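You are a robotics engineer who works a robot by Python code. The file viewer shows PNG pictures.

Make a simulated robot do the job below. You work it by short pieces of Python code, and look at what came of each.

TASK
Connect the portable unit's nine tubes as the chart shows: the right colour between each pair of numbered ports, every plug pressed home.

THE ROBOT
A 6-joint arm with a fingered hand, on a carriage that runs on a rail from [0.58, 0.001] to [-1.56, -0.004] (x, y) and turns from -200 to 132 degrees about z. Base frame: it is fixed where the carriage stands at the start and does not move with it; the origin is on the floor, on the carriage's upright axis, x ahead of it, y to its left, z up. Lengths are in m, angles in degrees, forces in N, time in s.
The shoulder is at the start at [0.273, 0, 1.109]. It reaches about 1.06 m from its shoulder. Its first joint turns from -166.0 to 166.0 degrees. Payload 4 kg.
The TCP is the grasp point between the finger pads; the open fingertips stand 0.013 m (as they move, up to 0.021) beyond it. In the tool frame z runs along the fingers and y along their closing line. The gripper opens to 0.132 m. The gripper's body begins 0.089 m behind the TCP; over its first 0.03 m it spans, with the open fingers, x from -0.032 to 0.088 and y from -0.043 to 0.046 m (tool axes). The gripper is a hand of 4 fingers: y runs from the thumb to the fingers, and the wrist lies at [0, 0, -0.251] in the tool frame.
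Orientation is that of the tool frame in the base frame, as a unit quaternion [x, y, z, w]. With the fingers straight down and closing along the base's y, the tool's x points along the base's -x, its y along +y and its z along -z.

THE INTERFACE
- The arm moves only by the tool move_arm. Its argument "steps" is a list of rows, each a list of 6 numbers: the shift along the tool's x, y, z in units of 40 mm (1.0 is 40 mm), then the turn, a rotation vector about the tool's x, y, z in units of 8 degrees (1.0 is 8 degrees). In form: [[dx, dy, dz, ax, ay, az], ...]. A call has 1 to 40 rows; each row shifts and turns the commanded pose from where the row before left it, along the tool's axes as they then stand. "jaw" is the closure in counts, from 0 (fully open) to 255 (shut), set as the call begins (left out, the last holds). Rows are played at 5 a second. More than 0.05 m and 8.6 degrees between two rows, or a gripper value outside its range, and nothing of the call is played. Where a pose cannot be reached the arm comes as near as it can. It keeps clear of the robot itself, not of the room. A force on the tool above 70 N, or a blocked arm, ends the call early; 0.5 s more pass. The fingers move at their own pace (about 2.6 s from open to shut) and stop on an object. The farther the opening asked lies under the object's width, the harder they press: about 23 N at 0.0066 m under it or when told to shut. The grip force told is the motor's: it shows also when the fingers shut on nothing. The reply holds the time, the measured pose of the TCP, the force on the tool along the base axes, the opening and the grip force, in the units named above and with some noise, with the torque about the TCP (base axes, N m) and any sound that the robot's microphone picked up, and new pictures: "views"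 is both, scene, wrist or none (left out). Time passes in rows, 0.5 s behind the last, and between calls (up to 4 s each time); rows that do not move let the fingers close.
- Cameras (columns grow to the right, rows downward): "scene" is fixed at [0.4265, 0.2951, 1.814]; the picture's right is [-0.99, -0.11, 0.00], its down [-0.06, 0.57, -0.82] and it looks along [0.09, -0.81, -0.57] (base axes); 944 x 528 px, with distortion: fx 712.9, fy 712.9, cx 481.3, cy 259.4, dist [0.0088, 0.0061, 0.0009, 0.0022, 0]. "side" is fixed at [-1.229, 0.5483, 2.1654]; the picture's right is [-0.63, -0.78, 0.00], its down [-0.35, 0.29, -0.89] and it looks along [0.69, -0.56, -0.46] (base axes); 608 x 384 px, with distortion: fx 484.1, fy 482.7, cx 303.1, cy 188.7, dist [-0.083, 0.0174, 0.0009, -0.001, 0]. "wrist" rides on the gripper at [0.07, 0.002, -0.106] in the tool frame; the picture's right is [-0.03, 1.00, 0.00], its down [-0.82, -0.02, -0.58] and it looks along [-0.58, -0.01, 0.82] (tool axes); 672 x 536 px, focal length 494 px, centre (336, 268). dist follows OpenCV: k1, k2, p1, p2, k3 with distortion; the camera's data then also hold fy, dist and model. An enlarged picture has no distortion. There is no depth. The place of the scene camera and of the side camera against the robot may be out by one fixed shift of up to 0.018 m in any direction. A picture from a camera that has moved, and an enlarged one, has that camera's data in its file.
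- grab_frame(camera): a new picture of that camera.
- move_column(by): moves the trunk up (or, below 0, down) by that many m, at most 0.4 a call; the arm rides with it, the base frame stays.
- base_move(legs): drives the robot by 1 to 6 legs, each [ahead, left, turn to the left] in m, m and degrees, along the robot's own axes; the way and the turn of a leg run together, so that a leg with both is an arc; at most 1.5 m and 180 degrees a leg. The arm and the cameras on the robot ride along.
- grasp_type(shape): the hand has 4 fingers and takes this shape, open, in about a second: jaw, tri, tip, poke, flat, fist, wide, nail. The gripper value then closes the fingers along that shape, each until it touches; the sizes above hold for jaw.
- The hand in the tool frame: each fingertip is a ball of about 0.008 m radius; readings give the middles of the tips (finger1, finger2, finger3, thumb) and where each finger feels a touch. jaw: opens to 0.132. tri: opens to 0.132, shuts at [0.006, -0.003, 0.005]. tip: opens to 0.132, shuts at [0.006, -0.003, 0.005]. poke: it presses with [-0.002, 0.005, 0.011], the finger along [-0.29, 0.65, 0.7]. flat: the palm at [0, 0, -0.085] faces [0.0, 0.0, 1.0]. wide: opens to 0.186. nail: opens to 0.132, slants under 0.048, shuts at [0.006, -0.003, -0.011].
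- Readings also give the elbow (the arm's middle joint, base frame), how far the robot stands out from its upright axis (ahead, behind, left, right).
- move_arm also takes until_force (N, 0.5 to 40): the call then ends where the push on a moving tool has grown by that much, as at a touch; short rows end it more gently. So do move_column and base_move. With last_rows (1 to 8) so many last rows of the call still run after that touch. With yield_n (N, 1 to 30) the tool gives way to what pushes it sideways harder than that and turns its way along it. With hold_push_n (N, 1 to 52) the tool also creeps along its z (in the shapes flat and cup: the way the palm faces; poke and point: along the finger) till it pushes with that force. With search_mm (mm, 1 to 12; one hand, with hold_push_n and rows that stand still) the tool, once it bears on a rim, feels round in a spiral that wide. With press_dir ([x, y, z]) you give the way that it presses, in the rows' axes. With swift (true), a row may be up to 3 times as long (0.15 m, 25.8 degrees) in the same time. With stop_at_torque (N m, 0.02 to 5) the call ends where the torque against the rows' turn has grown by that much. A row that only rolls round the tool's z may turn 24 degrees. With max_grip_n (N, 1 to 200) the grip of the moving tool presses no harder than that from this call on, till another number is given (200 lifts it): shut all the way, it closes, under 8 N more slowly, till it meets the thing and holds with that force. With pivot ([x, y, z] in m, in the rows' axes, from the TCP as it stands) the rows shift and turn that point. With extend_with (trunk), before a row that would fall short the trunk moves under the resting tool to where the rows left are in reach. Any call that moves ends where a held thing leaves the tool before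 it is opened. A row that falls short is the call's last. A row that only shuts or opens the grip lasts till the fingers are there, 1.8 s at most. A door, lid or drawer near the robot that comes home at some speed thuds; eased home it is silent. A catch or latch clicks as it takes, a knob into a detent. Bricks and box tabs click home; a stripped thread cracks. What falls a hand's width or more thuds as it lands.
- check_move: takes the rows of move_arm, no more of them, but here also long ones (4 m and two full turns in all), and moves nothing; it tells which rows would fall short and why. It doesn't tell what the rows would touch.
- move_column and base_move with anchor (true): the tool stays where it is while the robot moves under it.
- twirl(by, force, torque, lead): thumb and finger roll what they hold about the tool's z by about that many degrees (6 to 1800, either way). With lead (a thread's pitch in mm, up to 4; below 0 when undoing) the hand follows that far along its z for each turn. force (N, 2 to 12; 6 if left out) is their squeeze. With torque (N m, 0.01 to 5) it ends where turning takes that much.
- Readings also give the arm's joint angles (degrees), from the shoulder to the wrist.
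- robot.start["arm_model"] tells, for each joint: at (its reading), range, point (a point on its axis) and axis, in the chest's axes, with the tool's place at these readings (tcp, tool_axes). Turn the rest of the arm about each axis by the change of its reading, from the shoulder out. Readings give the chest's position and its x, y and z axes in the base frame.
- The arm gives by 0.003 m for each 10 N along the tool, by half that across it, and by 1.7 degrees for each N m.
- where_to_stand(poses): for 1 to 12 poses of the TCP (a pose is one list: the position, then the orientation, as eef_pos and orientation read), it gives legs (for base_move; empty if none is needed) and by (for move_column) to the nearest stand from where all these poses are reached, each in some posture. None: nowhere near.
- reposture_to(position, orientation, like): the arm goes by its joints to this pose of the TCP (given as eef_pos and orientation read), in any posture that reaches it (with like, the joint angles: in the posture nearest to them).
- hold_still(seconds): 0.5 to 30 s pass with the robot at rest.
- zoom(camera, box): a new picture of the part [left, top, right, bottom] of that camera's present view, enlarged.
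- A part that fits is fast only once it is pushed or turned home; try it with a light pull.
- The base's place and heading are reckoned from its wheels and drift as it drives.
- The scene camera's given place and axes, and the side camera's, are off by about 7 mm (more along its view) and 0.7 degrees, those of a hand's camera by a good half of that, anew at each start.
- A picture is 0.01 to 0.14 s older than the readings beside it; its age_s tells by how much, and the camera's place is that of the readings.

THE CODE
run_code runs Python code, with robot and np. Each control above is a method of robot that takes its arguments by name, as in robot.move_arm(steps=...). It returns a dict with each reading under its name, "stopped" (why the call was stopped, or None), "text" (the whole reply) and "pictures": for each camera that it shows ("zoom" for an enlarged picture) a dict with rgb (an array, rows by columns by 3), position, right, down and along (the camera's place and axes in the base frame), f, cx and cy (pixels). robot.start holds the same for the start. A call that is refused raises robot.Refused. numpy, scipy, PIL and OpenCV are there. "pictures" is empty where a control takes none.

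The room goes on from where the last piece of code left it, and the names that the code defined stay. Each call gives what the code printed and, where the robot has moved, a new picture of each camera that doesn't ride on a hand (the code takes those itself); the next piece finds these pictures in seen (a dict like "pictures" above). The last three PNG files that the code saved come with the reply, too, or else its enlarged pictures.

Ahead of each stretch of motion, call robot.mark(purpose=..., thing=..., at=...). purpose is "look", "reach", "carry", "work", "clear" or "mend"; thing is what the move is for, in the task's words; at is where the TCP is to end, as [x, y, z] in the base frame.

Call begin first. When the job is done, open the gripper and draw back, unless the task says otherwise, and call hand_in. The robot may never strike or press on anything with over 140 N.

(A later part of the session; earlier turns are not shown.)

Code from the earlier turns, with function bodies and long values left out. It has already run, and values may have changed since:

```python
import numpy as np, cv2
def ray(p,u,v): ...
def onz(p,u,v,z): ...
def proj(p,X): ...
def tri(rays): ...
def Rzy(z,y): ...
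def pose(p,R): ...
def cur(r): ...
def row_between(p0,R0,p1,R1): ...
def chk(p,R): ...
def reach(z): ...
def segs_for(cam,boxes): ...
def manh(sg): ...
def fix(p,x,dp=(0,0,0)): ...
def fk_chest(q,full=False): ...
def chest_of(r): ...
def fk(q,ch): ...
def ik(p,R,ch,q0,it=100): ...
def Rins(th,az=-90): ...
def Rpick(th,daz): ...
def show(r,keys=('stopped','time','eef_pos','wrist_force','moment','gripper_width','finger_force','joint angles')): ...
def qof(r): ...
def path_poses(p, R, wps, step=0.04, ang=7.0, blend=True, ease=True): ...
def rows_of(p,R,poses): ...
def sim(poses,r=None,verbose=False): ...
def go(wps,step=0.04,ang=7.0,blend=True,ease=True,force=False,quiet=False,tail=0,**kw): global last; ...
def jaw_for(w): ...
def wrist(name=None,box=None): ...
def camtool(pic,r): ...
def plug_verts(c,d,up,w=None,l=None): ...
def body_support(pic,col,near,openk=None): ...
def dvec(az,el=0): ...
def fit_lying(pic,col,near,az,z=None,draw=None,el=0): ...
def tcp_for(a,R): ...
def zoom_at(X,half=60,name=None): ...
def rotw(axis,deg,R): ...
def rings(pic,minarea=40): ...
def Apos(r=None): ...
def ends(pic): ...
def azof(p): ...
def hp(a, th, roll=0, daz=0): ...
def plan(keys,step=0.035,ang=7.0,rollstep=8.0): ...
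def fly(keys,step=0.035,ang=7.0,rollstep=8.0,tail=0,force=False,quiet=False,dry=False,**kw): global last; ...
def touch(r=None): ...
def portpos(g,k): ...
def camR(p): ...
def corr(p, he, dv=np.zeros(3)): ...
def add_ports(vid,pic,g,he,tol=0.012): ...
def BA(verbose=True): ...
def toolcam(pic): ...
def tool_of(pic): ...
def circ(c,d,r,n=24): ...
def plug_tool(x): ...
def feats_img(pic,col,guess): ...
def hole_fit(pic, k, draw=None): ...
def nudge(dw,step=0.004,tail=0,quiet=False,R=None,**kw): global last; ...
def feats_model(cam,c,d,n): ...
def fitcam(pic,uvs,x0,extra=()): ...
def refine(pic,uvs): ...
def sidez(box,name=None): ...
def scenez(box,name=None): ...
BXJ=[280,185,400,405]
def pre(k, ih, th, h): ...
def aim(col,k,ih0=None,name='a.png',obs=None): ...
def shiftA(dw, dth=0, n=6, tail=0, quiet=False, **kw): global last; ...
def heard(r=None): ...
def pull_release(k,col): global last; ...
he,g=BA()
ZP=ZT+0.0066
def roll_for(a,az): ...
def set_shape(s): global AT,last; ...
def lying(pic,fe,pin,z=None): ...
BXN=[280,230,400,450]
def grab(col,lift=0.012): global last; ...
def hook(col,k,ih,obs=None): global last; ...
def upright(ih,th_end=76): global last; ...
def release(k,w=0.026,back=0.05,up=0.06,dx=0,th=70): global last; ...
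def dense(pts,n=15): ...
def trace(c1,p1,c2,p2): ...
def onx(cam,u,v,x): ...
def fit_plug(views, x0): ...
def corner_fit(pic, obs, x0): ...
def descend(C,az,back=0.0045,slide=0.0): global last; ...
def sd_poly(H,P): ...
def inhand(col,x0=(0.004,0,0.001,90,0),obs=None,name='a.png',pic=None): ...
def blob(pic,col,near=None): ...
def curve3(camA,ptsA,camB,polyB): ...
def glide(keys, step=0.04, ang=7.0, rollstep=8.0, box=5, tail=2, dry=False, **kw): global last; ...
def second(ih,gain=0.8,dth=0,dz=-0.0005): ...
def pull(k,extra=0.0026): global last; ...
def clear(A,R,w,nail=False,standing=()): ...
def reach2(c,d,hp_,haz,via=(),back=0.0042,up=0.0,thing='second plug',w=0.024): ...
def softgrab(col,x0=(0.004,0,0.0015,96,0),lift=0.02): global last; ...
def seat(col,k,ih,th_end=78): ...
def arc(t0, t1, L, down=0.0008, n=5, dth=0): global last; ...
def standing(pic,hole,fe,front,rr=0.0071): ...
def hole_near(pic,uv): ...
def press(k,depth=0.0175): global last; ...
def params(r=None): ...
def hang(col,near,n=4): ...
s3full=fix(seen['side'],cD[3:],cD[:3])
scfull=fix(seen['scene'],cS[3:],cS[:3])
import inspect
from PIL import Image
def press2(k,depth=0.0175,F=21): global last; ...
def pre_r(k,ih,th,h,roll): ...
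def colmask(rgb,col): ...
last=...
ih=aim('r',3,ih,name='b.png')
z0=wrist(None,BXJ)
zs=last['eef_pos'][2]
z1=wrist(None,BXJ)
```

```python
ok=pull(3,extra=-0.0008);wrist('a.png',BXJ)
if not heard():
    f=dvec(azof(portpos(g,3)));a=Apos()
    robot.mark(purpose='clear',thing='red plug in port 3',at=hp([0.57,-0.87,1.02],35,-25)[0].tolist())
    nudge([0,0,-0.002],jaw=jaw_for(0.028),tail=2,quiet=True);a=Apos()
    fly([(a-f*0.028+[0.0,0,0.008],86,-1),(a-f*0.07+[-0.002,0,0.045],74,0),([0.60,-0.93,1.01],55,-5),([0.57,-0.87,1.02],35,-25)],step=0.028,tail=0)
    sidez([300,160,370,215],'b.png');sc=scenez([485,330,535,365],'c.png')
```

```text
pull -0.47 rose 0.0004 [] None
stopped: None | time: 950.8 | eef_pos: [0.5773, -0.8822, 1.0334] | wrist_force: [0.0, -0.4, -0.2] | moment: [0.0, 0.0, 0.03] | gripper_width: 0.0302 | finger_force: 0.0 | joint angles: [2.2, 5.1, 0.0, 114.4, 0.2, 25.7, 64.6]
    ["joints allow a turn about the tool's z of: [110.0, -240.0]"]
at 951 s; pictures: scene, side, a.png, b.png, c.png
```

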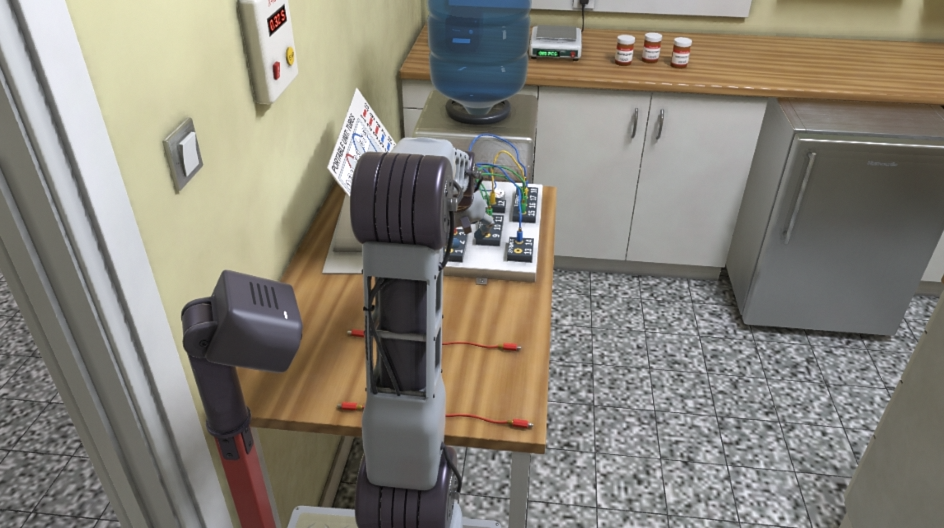

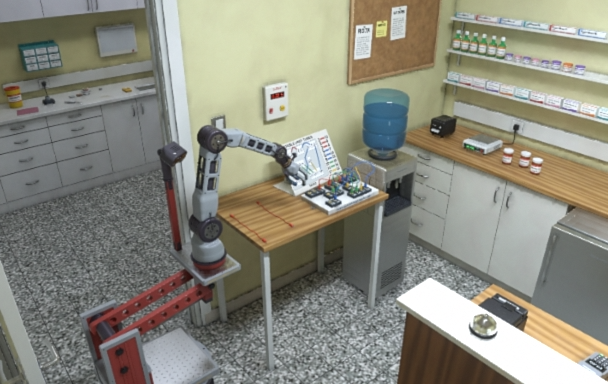

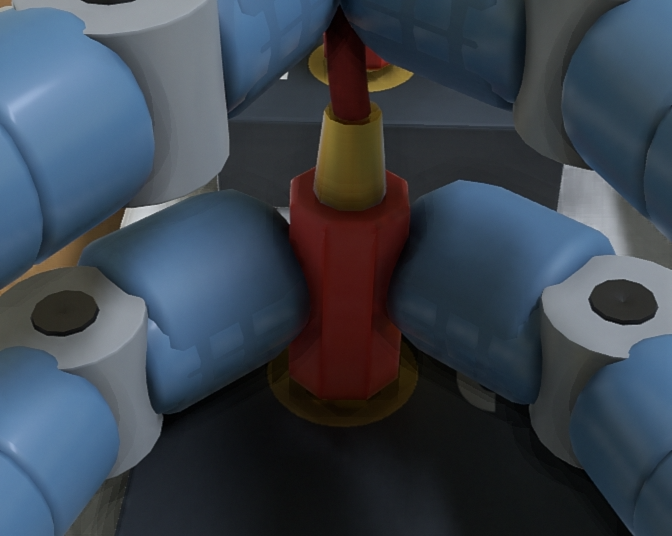

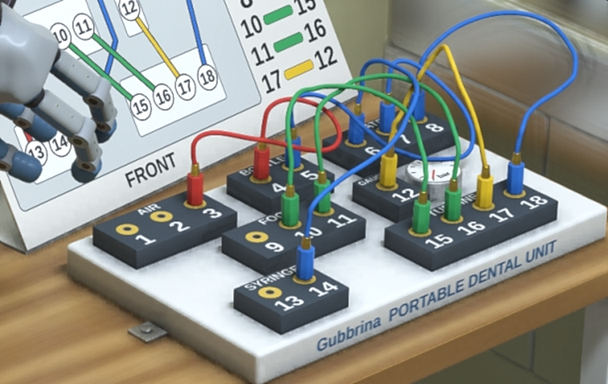

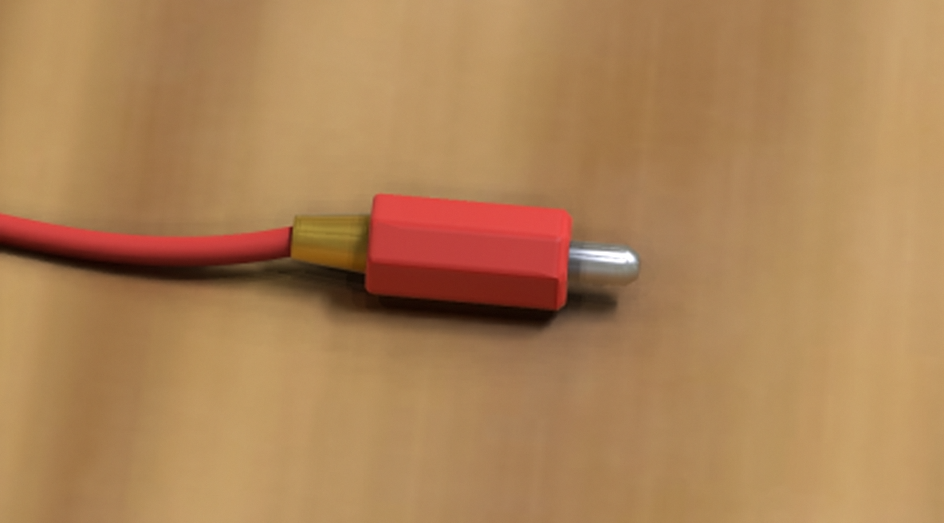

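```python
a_=onz(sc,294,237,ZP);b_=onz(sc,620,264,ZP);d=(b_-a_)/np.linalg.norm(b_-a_);C=a_+d*0.0232;az=np.degrees(np.arctan2(d[1],d[0]))%360;rl=roll_for(C,az);print(C,az,rl)
robot.mark(purpose='reach',thing='plug of the second red tube',at=tcp_for(C+[0.005,0,0.002],Rpick(90,az)).tolist())
set_shape('nail')
keys=[([0.52,-0.79,0.995],14,-62),([0.485,-0.742,0.955],2,rl+8),(C+[0.006,0,0.055],0,rl)]
fly(keys,step=0.026,rollstep=8,tail=2,jaw=jaw_for(0.016))
p1=wrist('a.png',[270,130,410,310])
```

```text
[ 0.4692 -0.7325  0.8663] 179.9658079052166 -102.75063475135768
stopped: None | time: 955.1 | eef_pos: [0.4948, -0.7314, 0.9095] | wrist_force: [-0.3, 0.0, -0.6] | moment: [0.01, -0.01, 0.0] | gripper_width: 0.0146 | finger_force: 0.0 | joint angles: [13.8, 10.7, 0.0, 121.0, 0.6, 48.1, -13.2]
    ['mean force: [-0.07, -0.21, -0.23]', "joints allow a turn about the tool's z of: [180.0, -160.0]"]
at 955 s; pictures: scene, side, a.png
```

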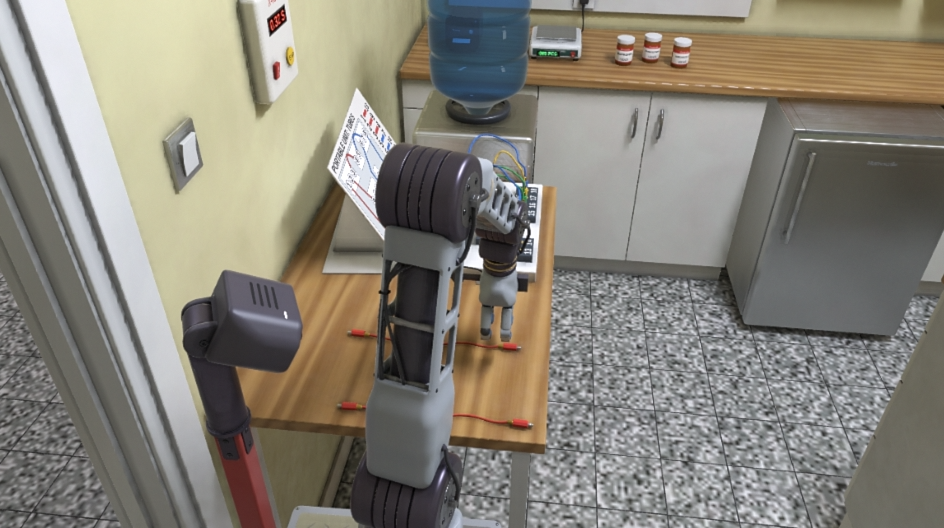

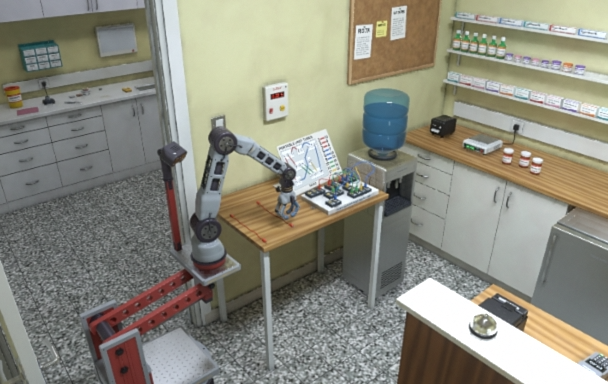

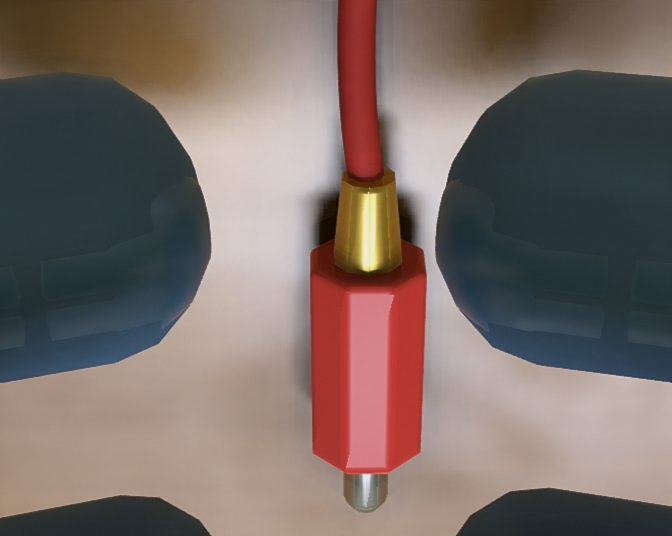

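```python
C,az=lying(p1,(369,178),(366,491))
descend(C,az,back=0.0045)
w2=wrist(None,BXN);t=inhand('r',x0=(0.005,0,0.001,90,0),pic=w2,name='b.png')
if abs(t['x'][1])<0.002 and -0.001<t['x'][2]<0.003 and Apos()[2]<0.869:
    robot.mark(purpose='carry',thing='red tube, first plug to port 2',at=hp([0.6256,-1.022,0.947],92)[0].tolist())
    grab('r')
    ih=inhand('r',x0=(0.005,0,0.0014,92,0),name='a.png')
```

```text
plug [ 0.4689 -0.733   0.8663] az 179.6 len 0.0425 (0.043)
err [ 0.001   0.0009 -0.0012]
stopped: stopped in row 6: the force on the tool changed by as much as was asked; the commanded pose now lies on the row's line, as far along as the tool got | time: 958.1 | eef_pos: [0.4913, -0.7328, 0.8572] | wrist_force: [-0.1, 0.0, 0.6] | moment: [-0.01, -0.01, -0.01] | gripper_width: 0.016 | finger_force: 0.1 | joint angles: [13.9, 15.7, 0.0, 123.9, 0.1, 40.2, -11.8]
    ['touch: [-, [-0.0174, 0.0159, -0.0028], -, -]', "joints allow a turn about the tool's z of: [180.0, -160.0]", "stopped in row 6: the force on the tool changed by as much as was asked; the commanded pose now lies on the row's line, as far along as the tool got"]
[ 0.4733 -0.7326  0.8677]
in hand [ 0.0053  0.0005  0.0012 87.8036 -0.1985  0.2554] inliers 0.98
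stopped: None | time: 959.7 | eef_pos: [0.4926, -0.7323, 0.8581] | wrist_force: [0.3, -0.1, 0.5] | moment: [-0.02, -0.02, -0.02] | gripper_width: 0.0025 | finger_force: 23.2 | joint angles: [13.9, 15.8, 0.0, 123.8, 0.2, 40.2, -11.8]
    ['mean force: [-0.26, 0.2, 3.03]', 'touch: [-, [-0.018, 0.0057, -0.0118], [-0.0177, -0.0072, -0.0125], [0.0185, -0.0084, -0.0029]]', "joints allow a turn about the tool's z of: [180.0, -160.0]"]
stopped: None | time: 961.0 | eef_pos: [0.4916, -0.7335, 0.8698] | wrist_force: [0.1, 1.1, -0.4] | moment: [-0.03, 0.01, -0.01] | gripper_width: 0.0022 | finger_force: 22.8 | joint angles: [13.8, 14.7, 0.0, 123.1, 0.1, 42.0, -11.7]
    ['mean force: [-0.06, 0.27, -0.29]', 'touch: [-, [-0.0185, 0.0062, -0.0117], [-0.0176, -0.0073, -0.0118], -]', "joints allow a turn about the tool's z of: [180.0, -160.0]"]
[[0.0182, 0.0059, -0.0117], [-0.0181, 0.0113, -0.0119], [-0.0181, -0.0114, -0.0124], [0.0172, -0.0076, -0.0113]] [ 0.4736 -0.7333  0.8803]
in hand [ 0.0059 -0.0012  0.0001 90.0585 -0.238   0.0712] inliers 0.89
at 961 s; pictures: scene, side, b.png, a.png
```

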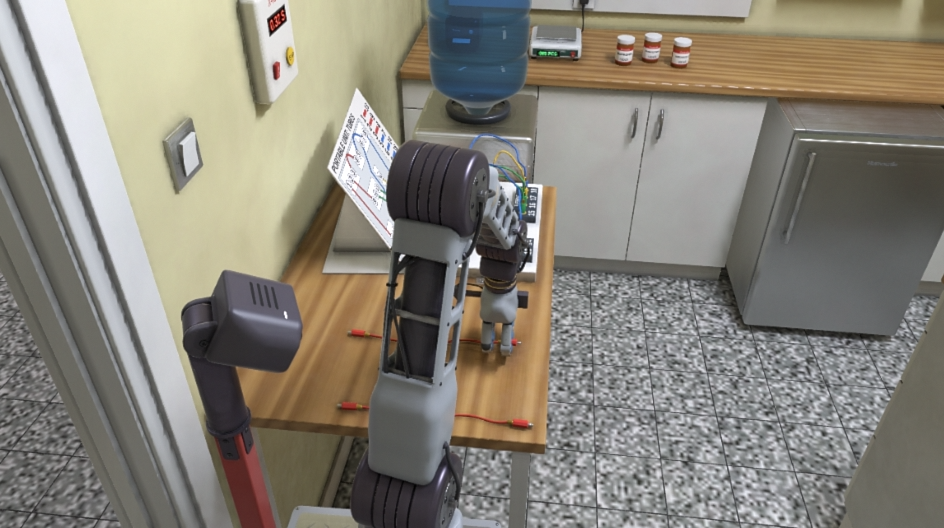

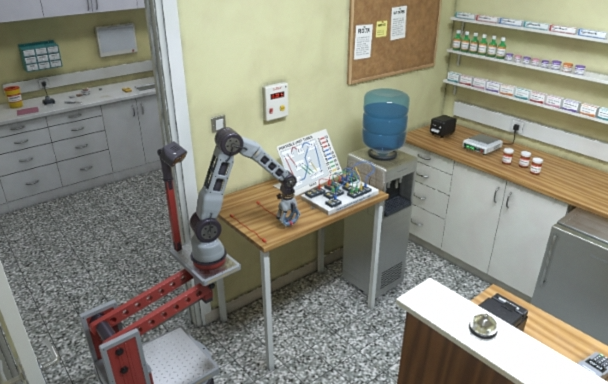

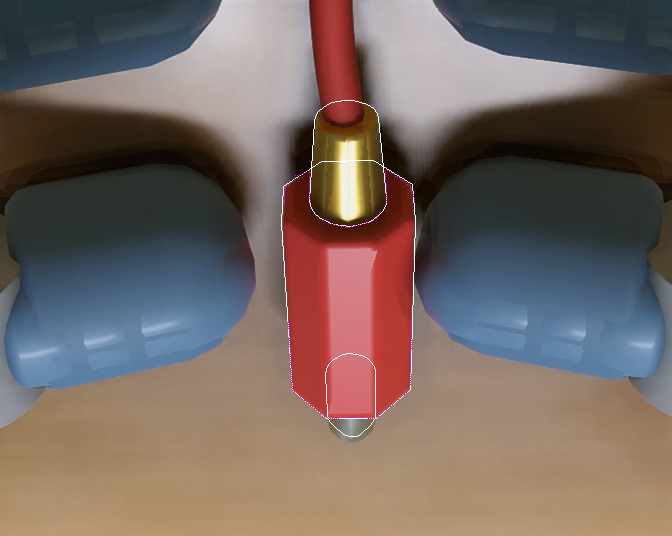

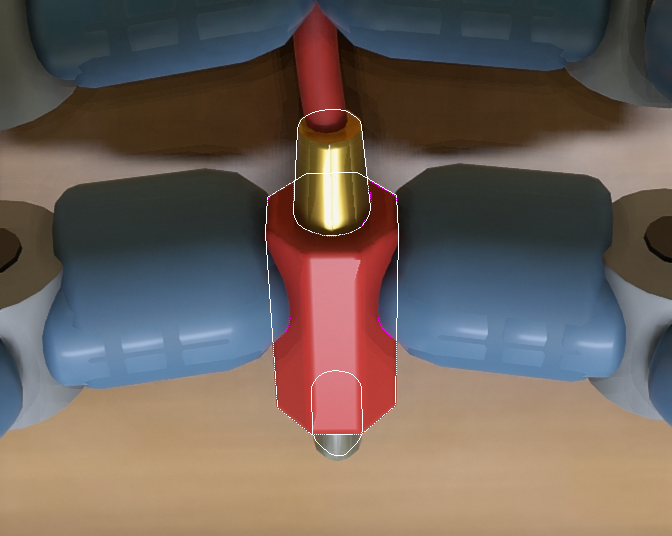

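```python
keys=[([0.50,-0.73,0.97],0,-98),([0.54,-0.725,1.06],3,-70),([0.58,-0.715,1.11],6,-25),([0.598,-0.72,1.133],9,15),([0.603,-0.75,1.146],11,27),([0.603,-0.788,1.146],12,30)]
glide(keys,step=0.016,rollstep=7,tail=2)
last=robot.hold_still(seconds=2)
X=hang('r',np.array([0.565,-0.85,0.895]),n=3);print(touch())
```

```text
stopped: None | time: 968.0 | eef_pos: [0.5937, -0.8053, 1.1375] | wrist_force: [0.1, -0.4, 0.6] | moment: [0.04, 0.02, 0.02] | gripper_width: 0.0014 | finger_force: 23.2 | joint angles: [0.1, 3.1, 0.0, 94.4, -0.2, 70.7, 120.1]
    ['mean force: [0.0, -0.05, -0.37]', 'touch: [-, [-0.0178, 0.0062, -0.0119], [-0.0196, -0.0066, -0.0122], -]', "joints allow a turn about the tool's z of: [50.0, -290.0]"]
[[300.0, 197.0], [316.0, 187.0], [298.0, 196.0]] [[467.0, 244.0], [464.0, 270.0], [468.0, 261.0]]
(array([ 0.5684, -0.8511,  0.8939]), [0.0015, 0.0015]) [-0.0337 -0.0635 -0.2508]
['touch: [-, [-0.0179, 0.0062, -0.011], [-0.0176, -0.007, -0.0121], -]']
at 975 s; pictures: scene, side, c.png, a.png
```

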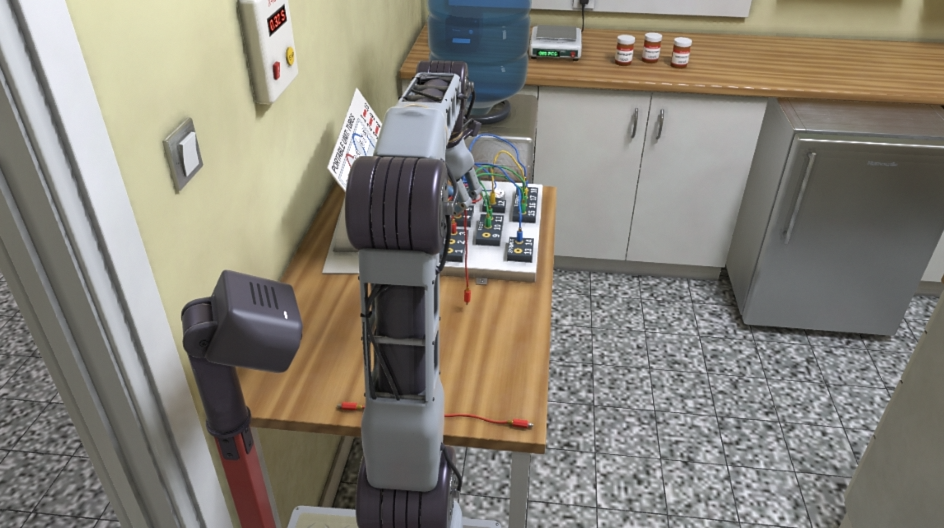

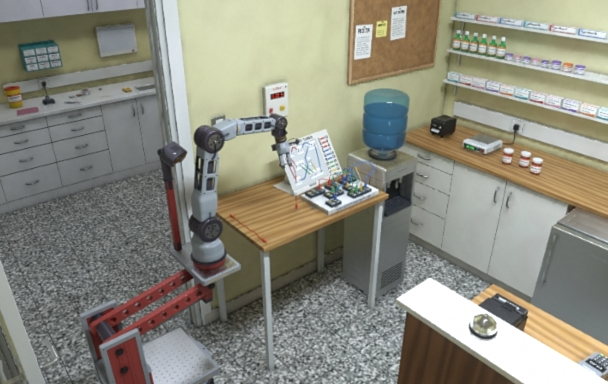

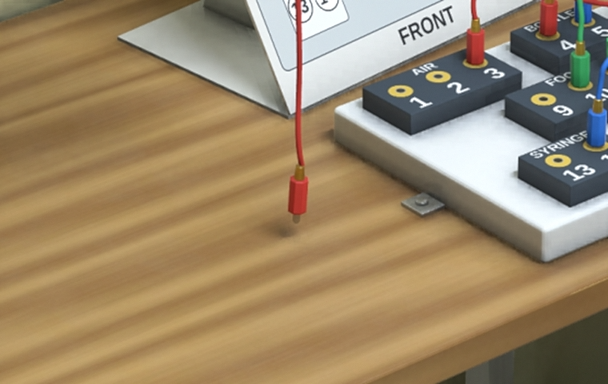

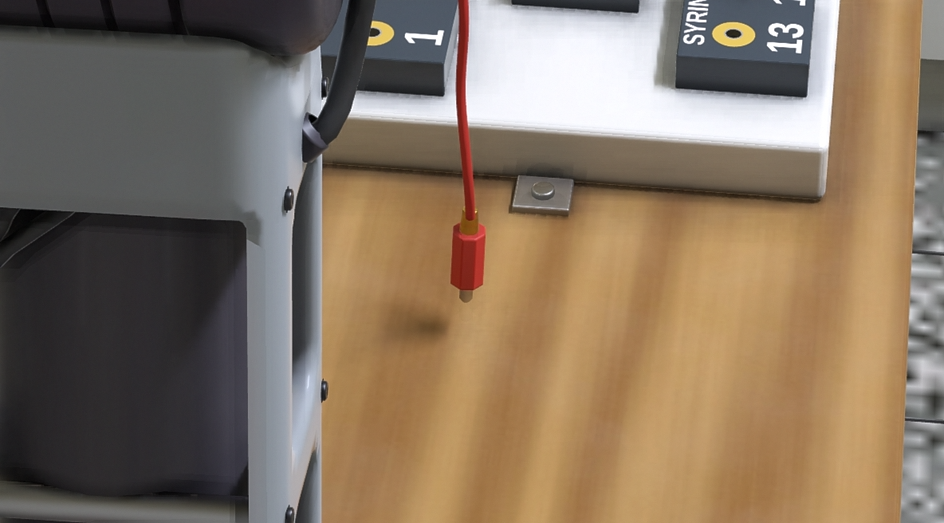

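```python
ih=inhand('r',x0=ih['x'],name=None);TH=float(np.clip(ih['x'][3],88,92));k=2;apre=pre(2,ih,TH,0.012);print(apre,TH)
keys=[([0.612,-0.825,1.095],26,32),([0.622,-0.882,1.052],46,30),([0.628,-0.948,1.006],68,18),([0.627,-1.003,0.972],86,4),(apre,TH,0)]
robot.mark(purpose='carry',thing='red tube, first plug to port 2',at=hp(apre,TH)[0].tolist())
fly([([0.602,-0.784,1.130],12,30)],step=0.005,quiet=True)
fly(keys,step=0.018,ang=5.5,tail=2)
ih=aim('r',2,ih);sidez([285,160,365,220],'b.png');scenez([440,210,560,330],'c.png')
```

```text
in hand [ 0.0067 -0.0012  0.0011 91.6494  0.2216  0.3629] inliers 0.89
[ 0.6245 -1.0207  0.9478] 91.64944979062236
stopped: None | time: 985.5 | eef_pos: [0.6262, -1.0312, 0.968] | wrist_force: [0.6, 0.6, -0.4] | moment: [0.03, 0.02, 0.02] | gripper_width: 0.001 | finger_force: 23.0 | joint angles: [-1.8, 36.5, 0.0, 120.5, 0.1, -68.9, 90.4]
    ['mean force: [0.03, -0.1, -0.21]', 'touch: [-, [-0.018, 0.0066, -0.0117], [-0.0183, -0.0074, -0.011], -]', "joints allow a turn about the tool's z of: [80.0, -260.0]"]
in hand [ 0.0068 -0.0012  0.0017 92.7063  0.0687  0.4956] inliers 0.73
hole [ 0.6262 -1.024   0.9068] r 0.00912 67 grid [ 0.6257 -1.0217  0.9068] | tip [ 0.6268 -1.024   0.9195] dir [ 0.007   0.0116 -0.9999] | hole-tip [-0.0006  0.0001 -0.0127] | pose [ 0.6257 -1.0325  0.9671]
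at 991 s; pictures: scene, side, a.png, b.png, c.png
```

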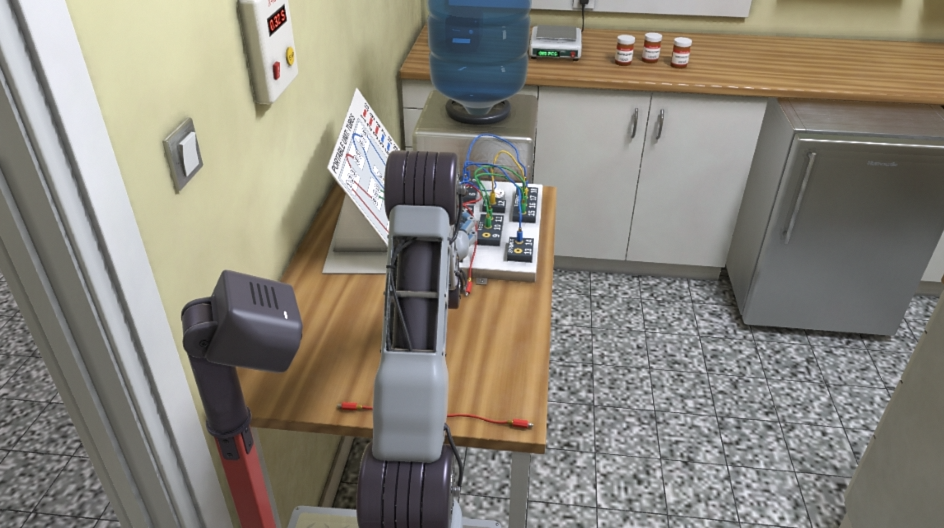

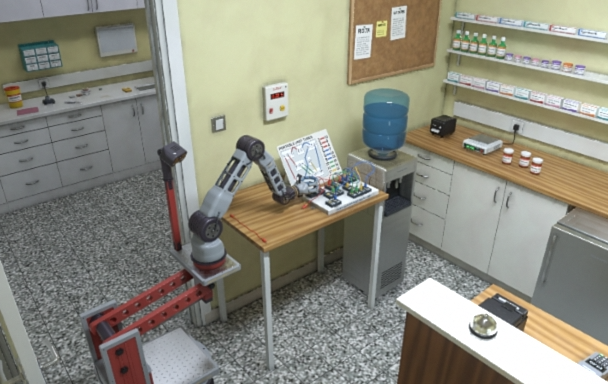

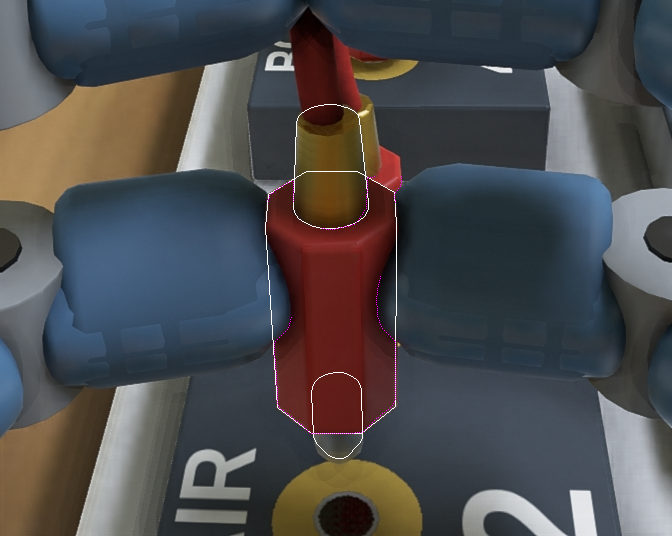

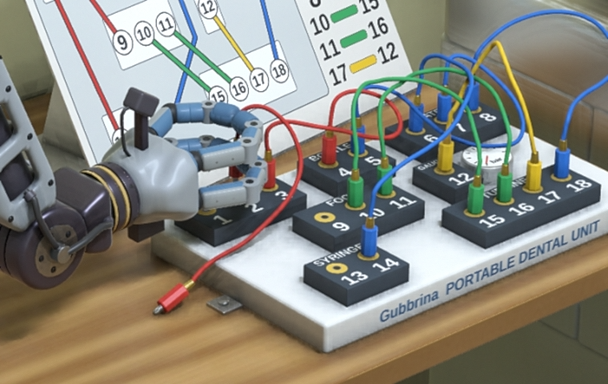

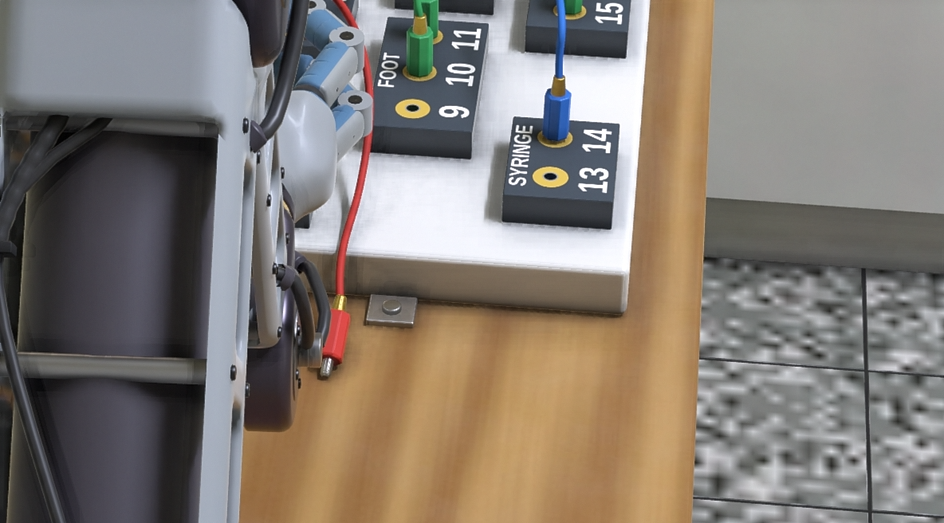

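```python
ih=hook('r',2,ih);dp=ih['hole'][2]-ih['tipw'][2];print('depth',dp,touch());Image.open('a.png').save('b.png')
if 0.001<dp<0.005 and np.hypot(*ih['delta'][:2])<0.003 and np.hypot(*ih['dw'][:2])<0.045:
    sn=press2(2,depth=0.017)
```

```text
in hand [ 0.0067 -0.0012  0.0017 93.2519  0.2137  0.1055] inliers 0.68
hole [ 0.6261 -1.0221  0.9068] r 0.00912 58 grid [ 0.6257 -1.0217  0.9068] | tip [ 0.6268 -1.0229  0.9102] dir [ 0.0045  0.0222 -0.9997] | hole-tip [-0.0007  0.0008 -0.0034] | pose [ 0.6258 -1.0318  0.9576]
stopped: stopped in row 8: the force on the tool changed by as much as was asked; the commanded pose now lies on the row's line, as far along as the tool got | time: 999.3 | eef_pos: [0.6254, -1.0326, 0.952] | wrist_force: [0.3, -0.1, -0.1] | moment: [0.0, -0.03, 0.03] | gripper_width: 0.001 | finger_force: 23.1 | joint angles: [-1.8, 38.6, 0.0, 120.0, 0.0, -70.5, 90.4]
    ['touch: [-, [-0.0173, 0.0063, -0.0124], [-0.0179, -0.0072, -0.0122], -]', "joints allow a turn about the tool's z of: [80.0, -260.0]", "stopped in row 8: the force on the tool changed by as much as was asked; the commanded pose now lies on the row's line, as far along as the tool got"]
in hand [ 0.0062 -0.0012  0.0012 93.0724  0.1393  0.1595] inliers 0.8
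hole [ 0.6257 -1.0205  0.9068] r 0.00906 55 grid [ 0.6257 -1.0217  0.9068] | tip [ 0.626  -1.0226  0.9033] dir [ 0.0047  0.0215 -0.9998] | hole-tip [-0.0003  0.0021  0.0035] | pose [ 0.6251 -1.032   0.9503]
depth 0.003466607754159079 ['touch: [-, [-0.0173, 0.0063, -0.0124], [-0.0179, -0.0072, -0.0122], -]']
stopped: None | time: 1002.1 | eef_pos: [0.6255, -1.0322, 0.9427] | wrist_force: [-0.9, 2.4, 17.8] | moment: [0.19, -0.06, -0.01] | gripper_width: 0.001 | finger_force: 22.3 | joint angles: [-1.7, 39.9, 0.0, 119.8, 0.0, -72.0, 90.5]
    ['mean force: [-0.03, 1.73, 17.71]', 'touch: [-, [-0.018, 0.0059, -0.0119], [-0.0173, -0.0072, -0.0128], -]', "joints allow a turn about the tool's z of: [80.0, -260.0]", 'heard: snap']
went 0.0093 snap True
at 1002 s; pictures: scene, side, b.png, a.png
```

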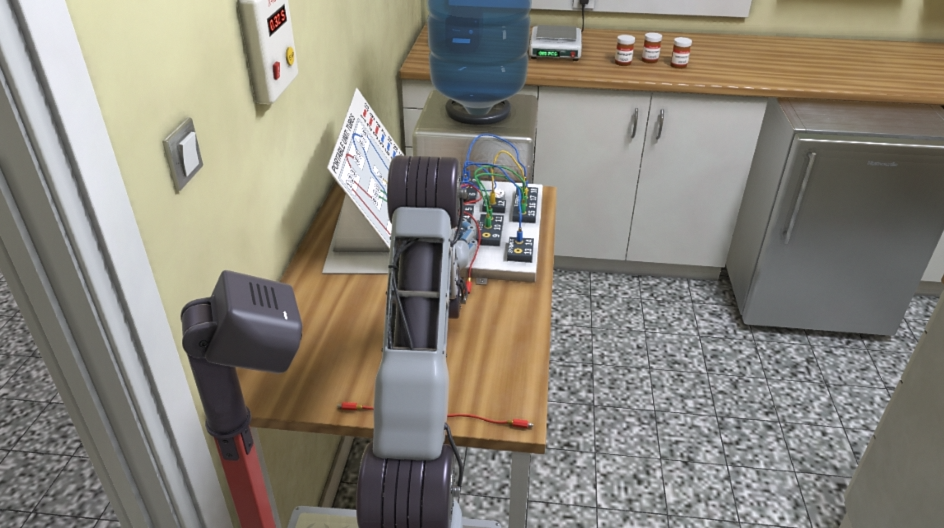

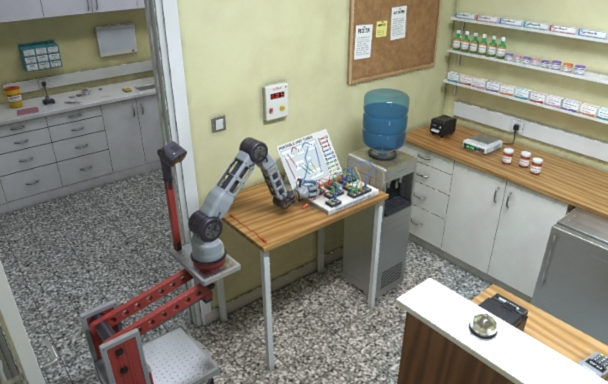

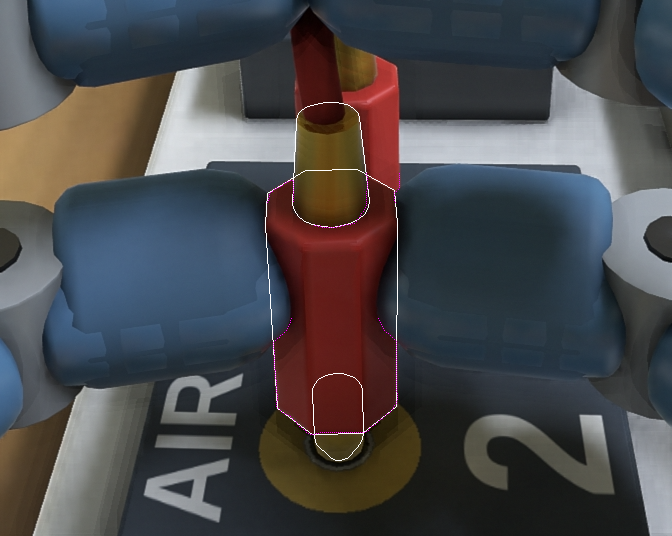

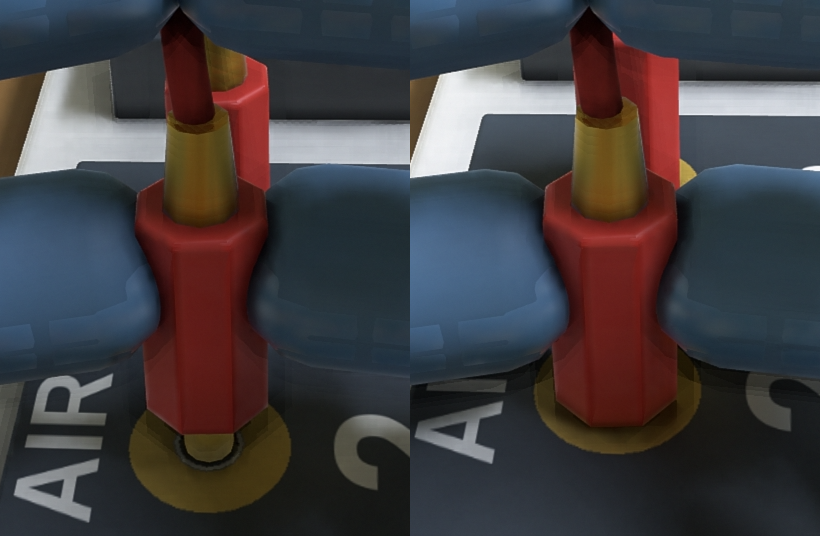

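```python
ok=pull(2,extra=0.001);wrist('a.png',BXN)
if not heard():
    f=dvec(azof(portpos(g,2)));a=Apos()
    robot.mark(purpose='clear',thing='red plug in port 2',at=hp([0.58,-0.89,0.985],32,0)[0].tolist())
    nudge([0,0,-0.002],jaw=jaw_for(0.024),tail=2,quiet=True);a=Apos()
    fly([(a-f*0.028+[0.001,0,0.008],90,0),(a-f*0.075+[0.002,0,0.045],72,0),([0.605,-0.905,0.99],48,0),([0.575,-0.89,0.975],28,0)],step=0.024,tail=2)
    c0=np.array([0.567,-0.908,0.872])
    wrist('a.png');sidez([285,160,365,220],'b.png');scenez([440,210,560,330],'c.png')
```

```text
pull -8.99 rose 0.0043 [] None
stopped: None | time: 1007.2 | eef_pos: [0.6062, -0.925, 0.995] | wrist_force: [0.7, 1.1, -0.3] | moment: [0.0, 0.02, -0.03] | gripper_width: 0.0245 | finger_force: 0.1 | joint angles: [-0.5, 10.4, 0.0, 121.0, 12.8, 0.6, 77.5]
    ["out of reach, approached as far as the arm can: row 9 (row 9: the arm can't take that pose from this posture; short by 0.008 m and 6.0 degrees)", "joints allow a turn about the tool's z of: [240.0, -360.0]"]
at 1007 s; pictures: scene, side, a.png, b.png, c.png
```

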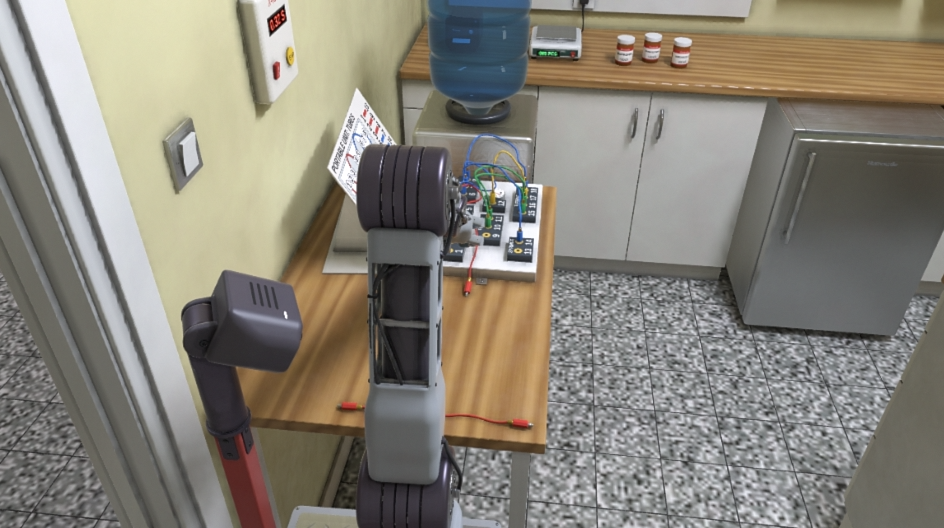

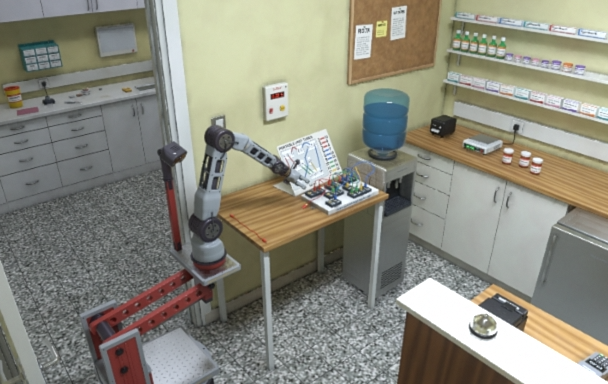

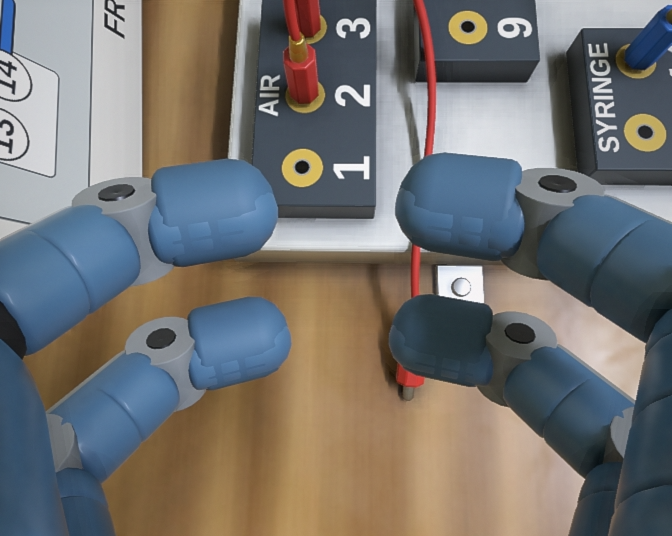

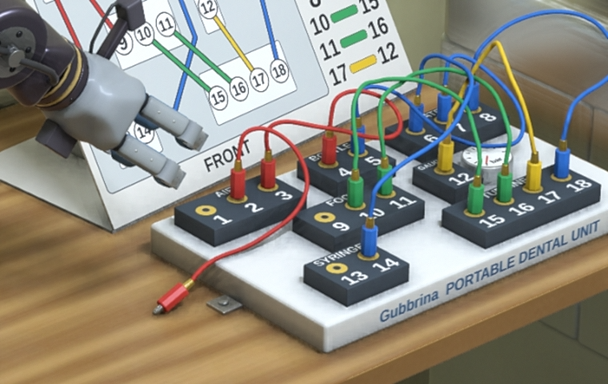

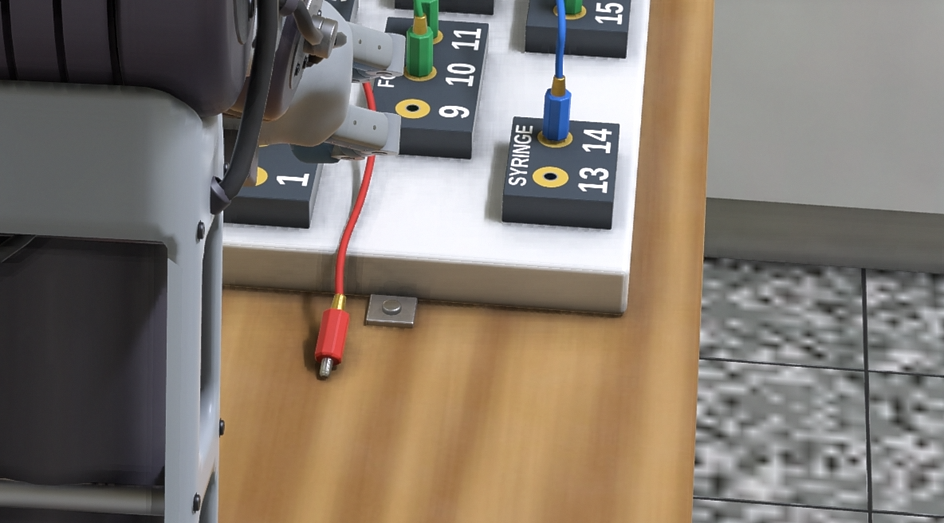

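```python
z2=zoom_at(portpos(g,2)+[0,0,0.012],50,'a.png')
u,v=proj(s3full,c0)[0];bs=[int(u-9),int(v-7),int(u+9),int(v+5)];sd=sidez(bs,'b.png')
u,v=proj(scfull,c0)[0];sc=scenez([int(u-22),int(v-16),int(u+22),int(v+12)],'c.png');print(params())
```

```text
[ 0.6055 -0.9052  0.9886 48.0629  0.3297]
at 1007 s; pictures: a.png, b.png, c.png
```

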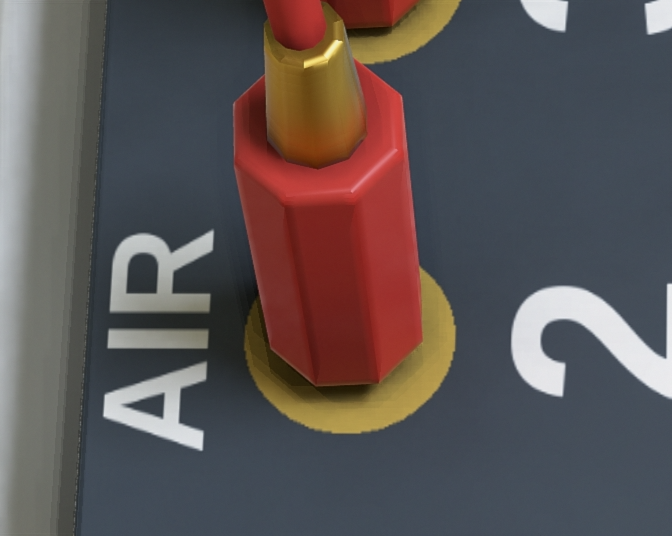

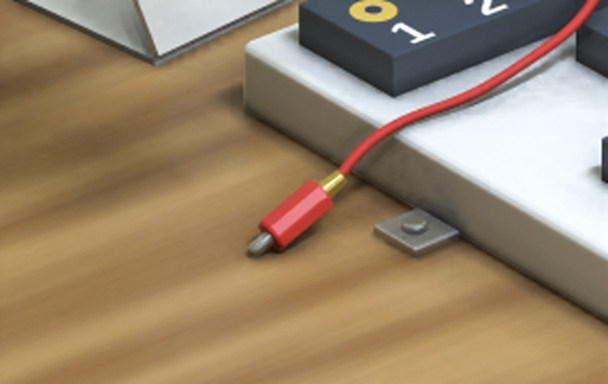

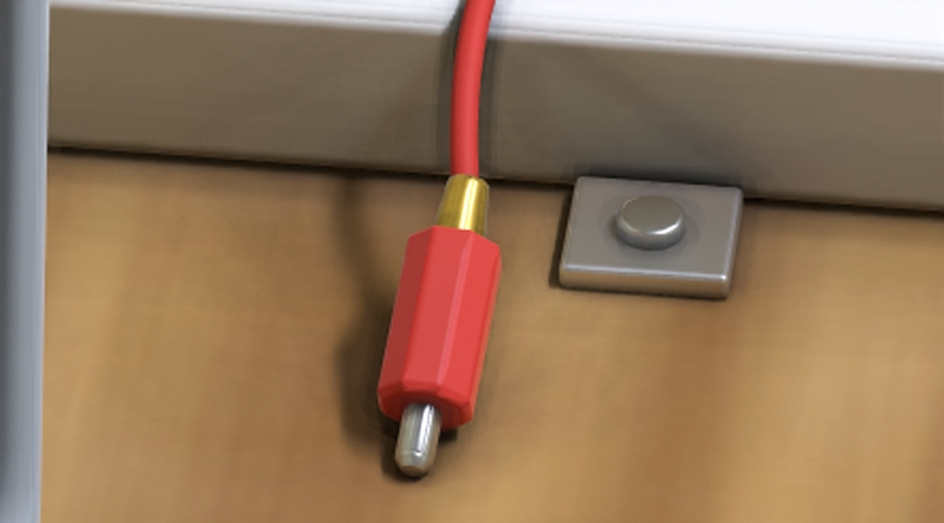

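```python
def gap(pic,k,ringv,plugv):
    cam=corr(pic,he) if np.linalg.norm(np.array(pic['position'])-Apos())<0.3 else pic
    P=portpos(g,k);h=cam['position']-P;h[2]=0;h/=np.linalg.norm(h)
    v0=proj(cam,P+h*0.0092)[0][1];v1=proj(cam,P+h*0.0065)[0][1];v2=proj(cam,P+h*0.0065+[0,0,0.001])[0][1]
    return ((plugv-ringv)-(v1-v0))/(v2-v1)
print('plug2',gap(z2,2,433,385),'plug3',gap(z2,3,63,28))
u,v=proj(s3full,portpos(g,3)+[0,0,0.012])[0];s_=sidez([int(u-12),int(v-8),int(u+14),int(v+7)],'b.png')
wrist('a.png',[260,0,360,120])
```

```text
plug2 3.1398120342787768 plug3 1.1235361706518996
at 1007 s; pictures: b.png, a.png
```

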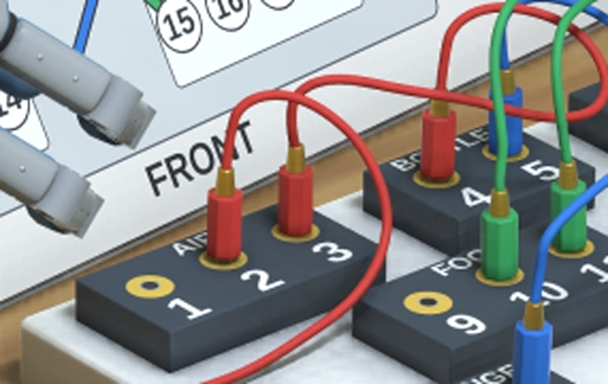

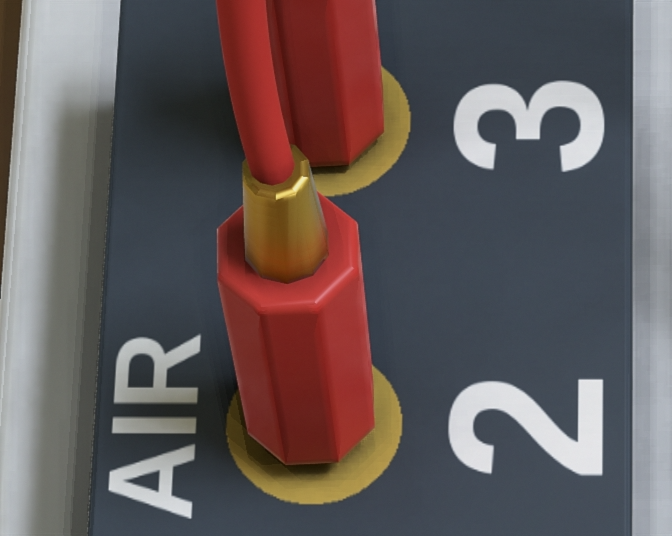

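```python
def side_tile(k,n=3):
    P=portpos(g,k);u,v=proj(s3full,P+[0,0,0.014])[0];bx=[int(u)-8,int(v)-5,int(u)+8,int(v)+6]
    ims=[];
    for i in range(n): s=sidez(bx);ims.append(s['rgb'].astype(float))
    im=np.mean(ims,0).astype(np.uint8);s=dict(s);s['rgb']=im
    return s
def side_gap(k,col,show_=None):
    s=side_tile(k);P=portpos(g,k);u0,v0=proj(s,P)[0];u1,v1=proj(s,P+[0,0,0.026])[0];mm=(v0-v1)/26
    im=s['rgb'];f=im.astype(float)
    # ring: yellow part in front of the plug
    half=int(3*mm);col_=f[:,int(u0)-half:int(u0)+half+1].mean(1)
    crop=im[max(0,int(v1-16*mm)):int(v0+9*mm),int(u0-14*mm):int(u0+14*mm)]
    return s,col_,v0,v1,mm,crop
tiles=[];out={}
for k_ in (2,3,4,14,10,15,16,18):
    s,col_,v0,v1,mm,crop=side_gap(k_,'r');out[k_]=(col_,v0,v1,mm);tiles.append(cv2.resize(crop,(200,365),interpolation=cv2.INTER_CUBIC))
Image.fromarray(np.concatenate([np.concatenate(tiles[:4],1),np.concatenate(tiles[4:],1)],0)).save('a.png')
for k_ in (2,3,4,14):
    col_,v0,v1,mm=out[k_];print(k_,round(mm,2),[(int(round((v0-v)/mm*10))/10,col_[v].astype(int).tolist()) for v in range(int(v0-2*mm),int(v0+7*mm),3)])
```

```text
2 2.35 [(2.2, [159, 49, 44]), (0.9, [150, 48, 42]), (-0.4, [101, 32, 24]), (-1.6, [51, 38, 23]), (-2.9, [111, 98, 50]), (-4.2, [159, 143, 83]), (-5.5, [80, 83, 77])]
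3 2.34 [(2.2, [156, 48, 43]), (0.9, [146, 44, 40]), (-0.4, [133, 40, 36]), (-1.6, [106, 33, 22]), (-2.9, [107, 82, 40]), (-4.2, [139, 126, 75]), (-5.5, [75, 79, 77])]
4 2.31 [(2.2, [133, 41, 36]), (0.9, [121, 37, 33]), (-0.4, [91, 31, 23]), (-1.7, [56, 40, 21]), (-3.0, [92, 79, 38]), (-4.3, [115, 103, 63]), (-5.6, [55, 60, 61])]
14 2.41 [(2.0, [42, 92, 173]), (0.8, [38, 86, 163]), (-0.5, [35, 76, 143]), (-1.7, [40, 54, 69]), (-3.0, [64, 56, 25]), (-4.2, [174, 157, 85]), (-5.4, [105, 104, 80])]
at 1007 s; pictures: a.png
```

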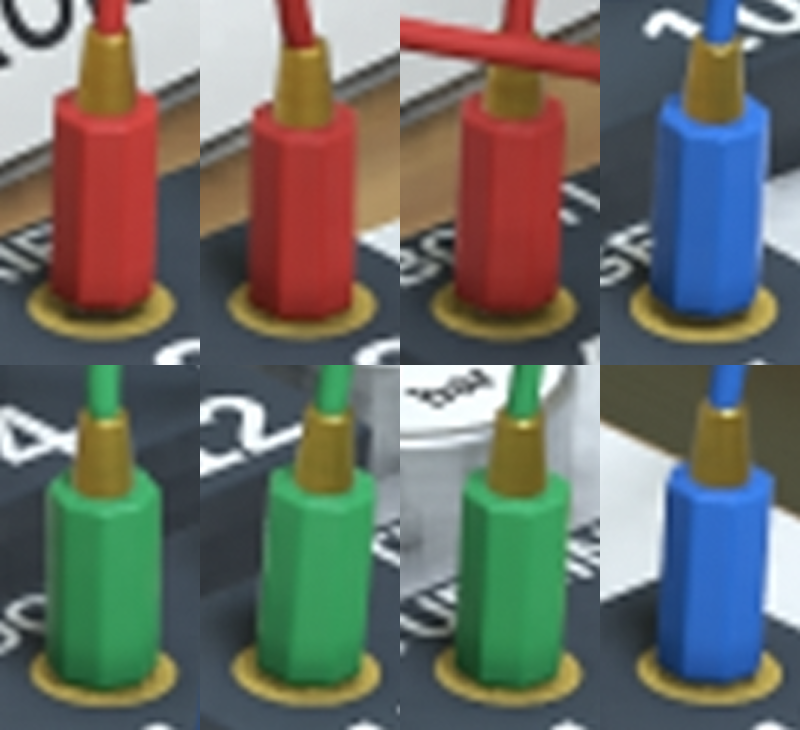

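```python
tiles=[]
for k_ in (5,6,7,8,11,12,17,3):
    s,col_,v0,v1,mm,crop=side_gap(k_,'r');tiles.append(cv2.resize(crop,(200,365),interpolation=cv2.INTER_CUBIC))
Image.fromarray(np.concatenate([np.concatenate(tiles[:4],1),np.concatenate(tiles[4:],1)],0)).save('a.png')
def scene_crop(k):
    P=portpos(g,k);u,v=proj(scfull,P+[0,0,0.014])[0];s=scenez([int(u)-22,int(v)-12,int(u)+22,int(v)+13])
    u0,v0=proj(s,P)[0];u1,v1=proj(s,P+[0,0,0.026])[0];mm=(v0-v1)/26
    return cv2.resize(s['rgb'][max(0,int(v1-14*mm)):int(v0+11*mm),int(u0-17*mm):int(u0+17*mm)],(220,330),interpolation=cv2.INTER_CUBIC)
tiles=[scene_crop(k_) for k_ in (14,15,16,17,18,10,11,12)]
Image.fromarray(np.concatenate([np.concatenate(tiles[:4],1),np.concatenate(tiles[4:],1)],0)).save('b.png')
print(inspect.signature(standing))
```

```text
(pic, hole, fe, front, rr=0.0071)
at 1007 s; pictures: a.png, b.png
```

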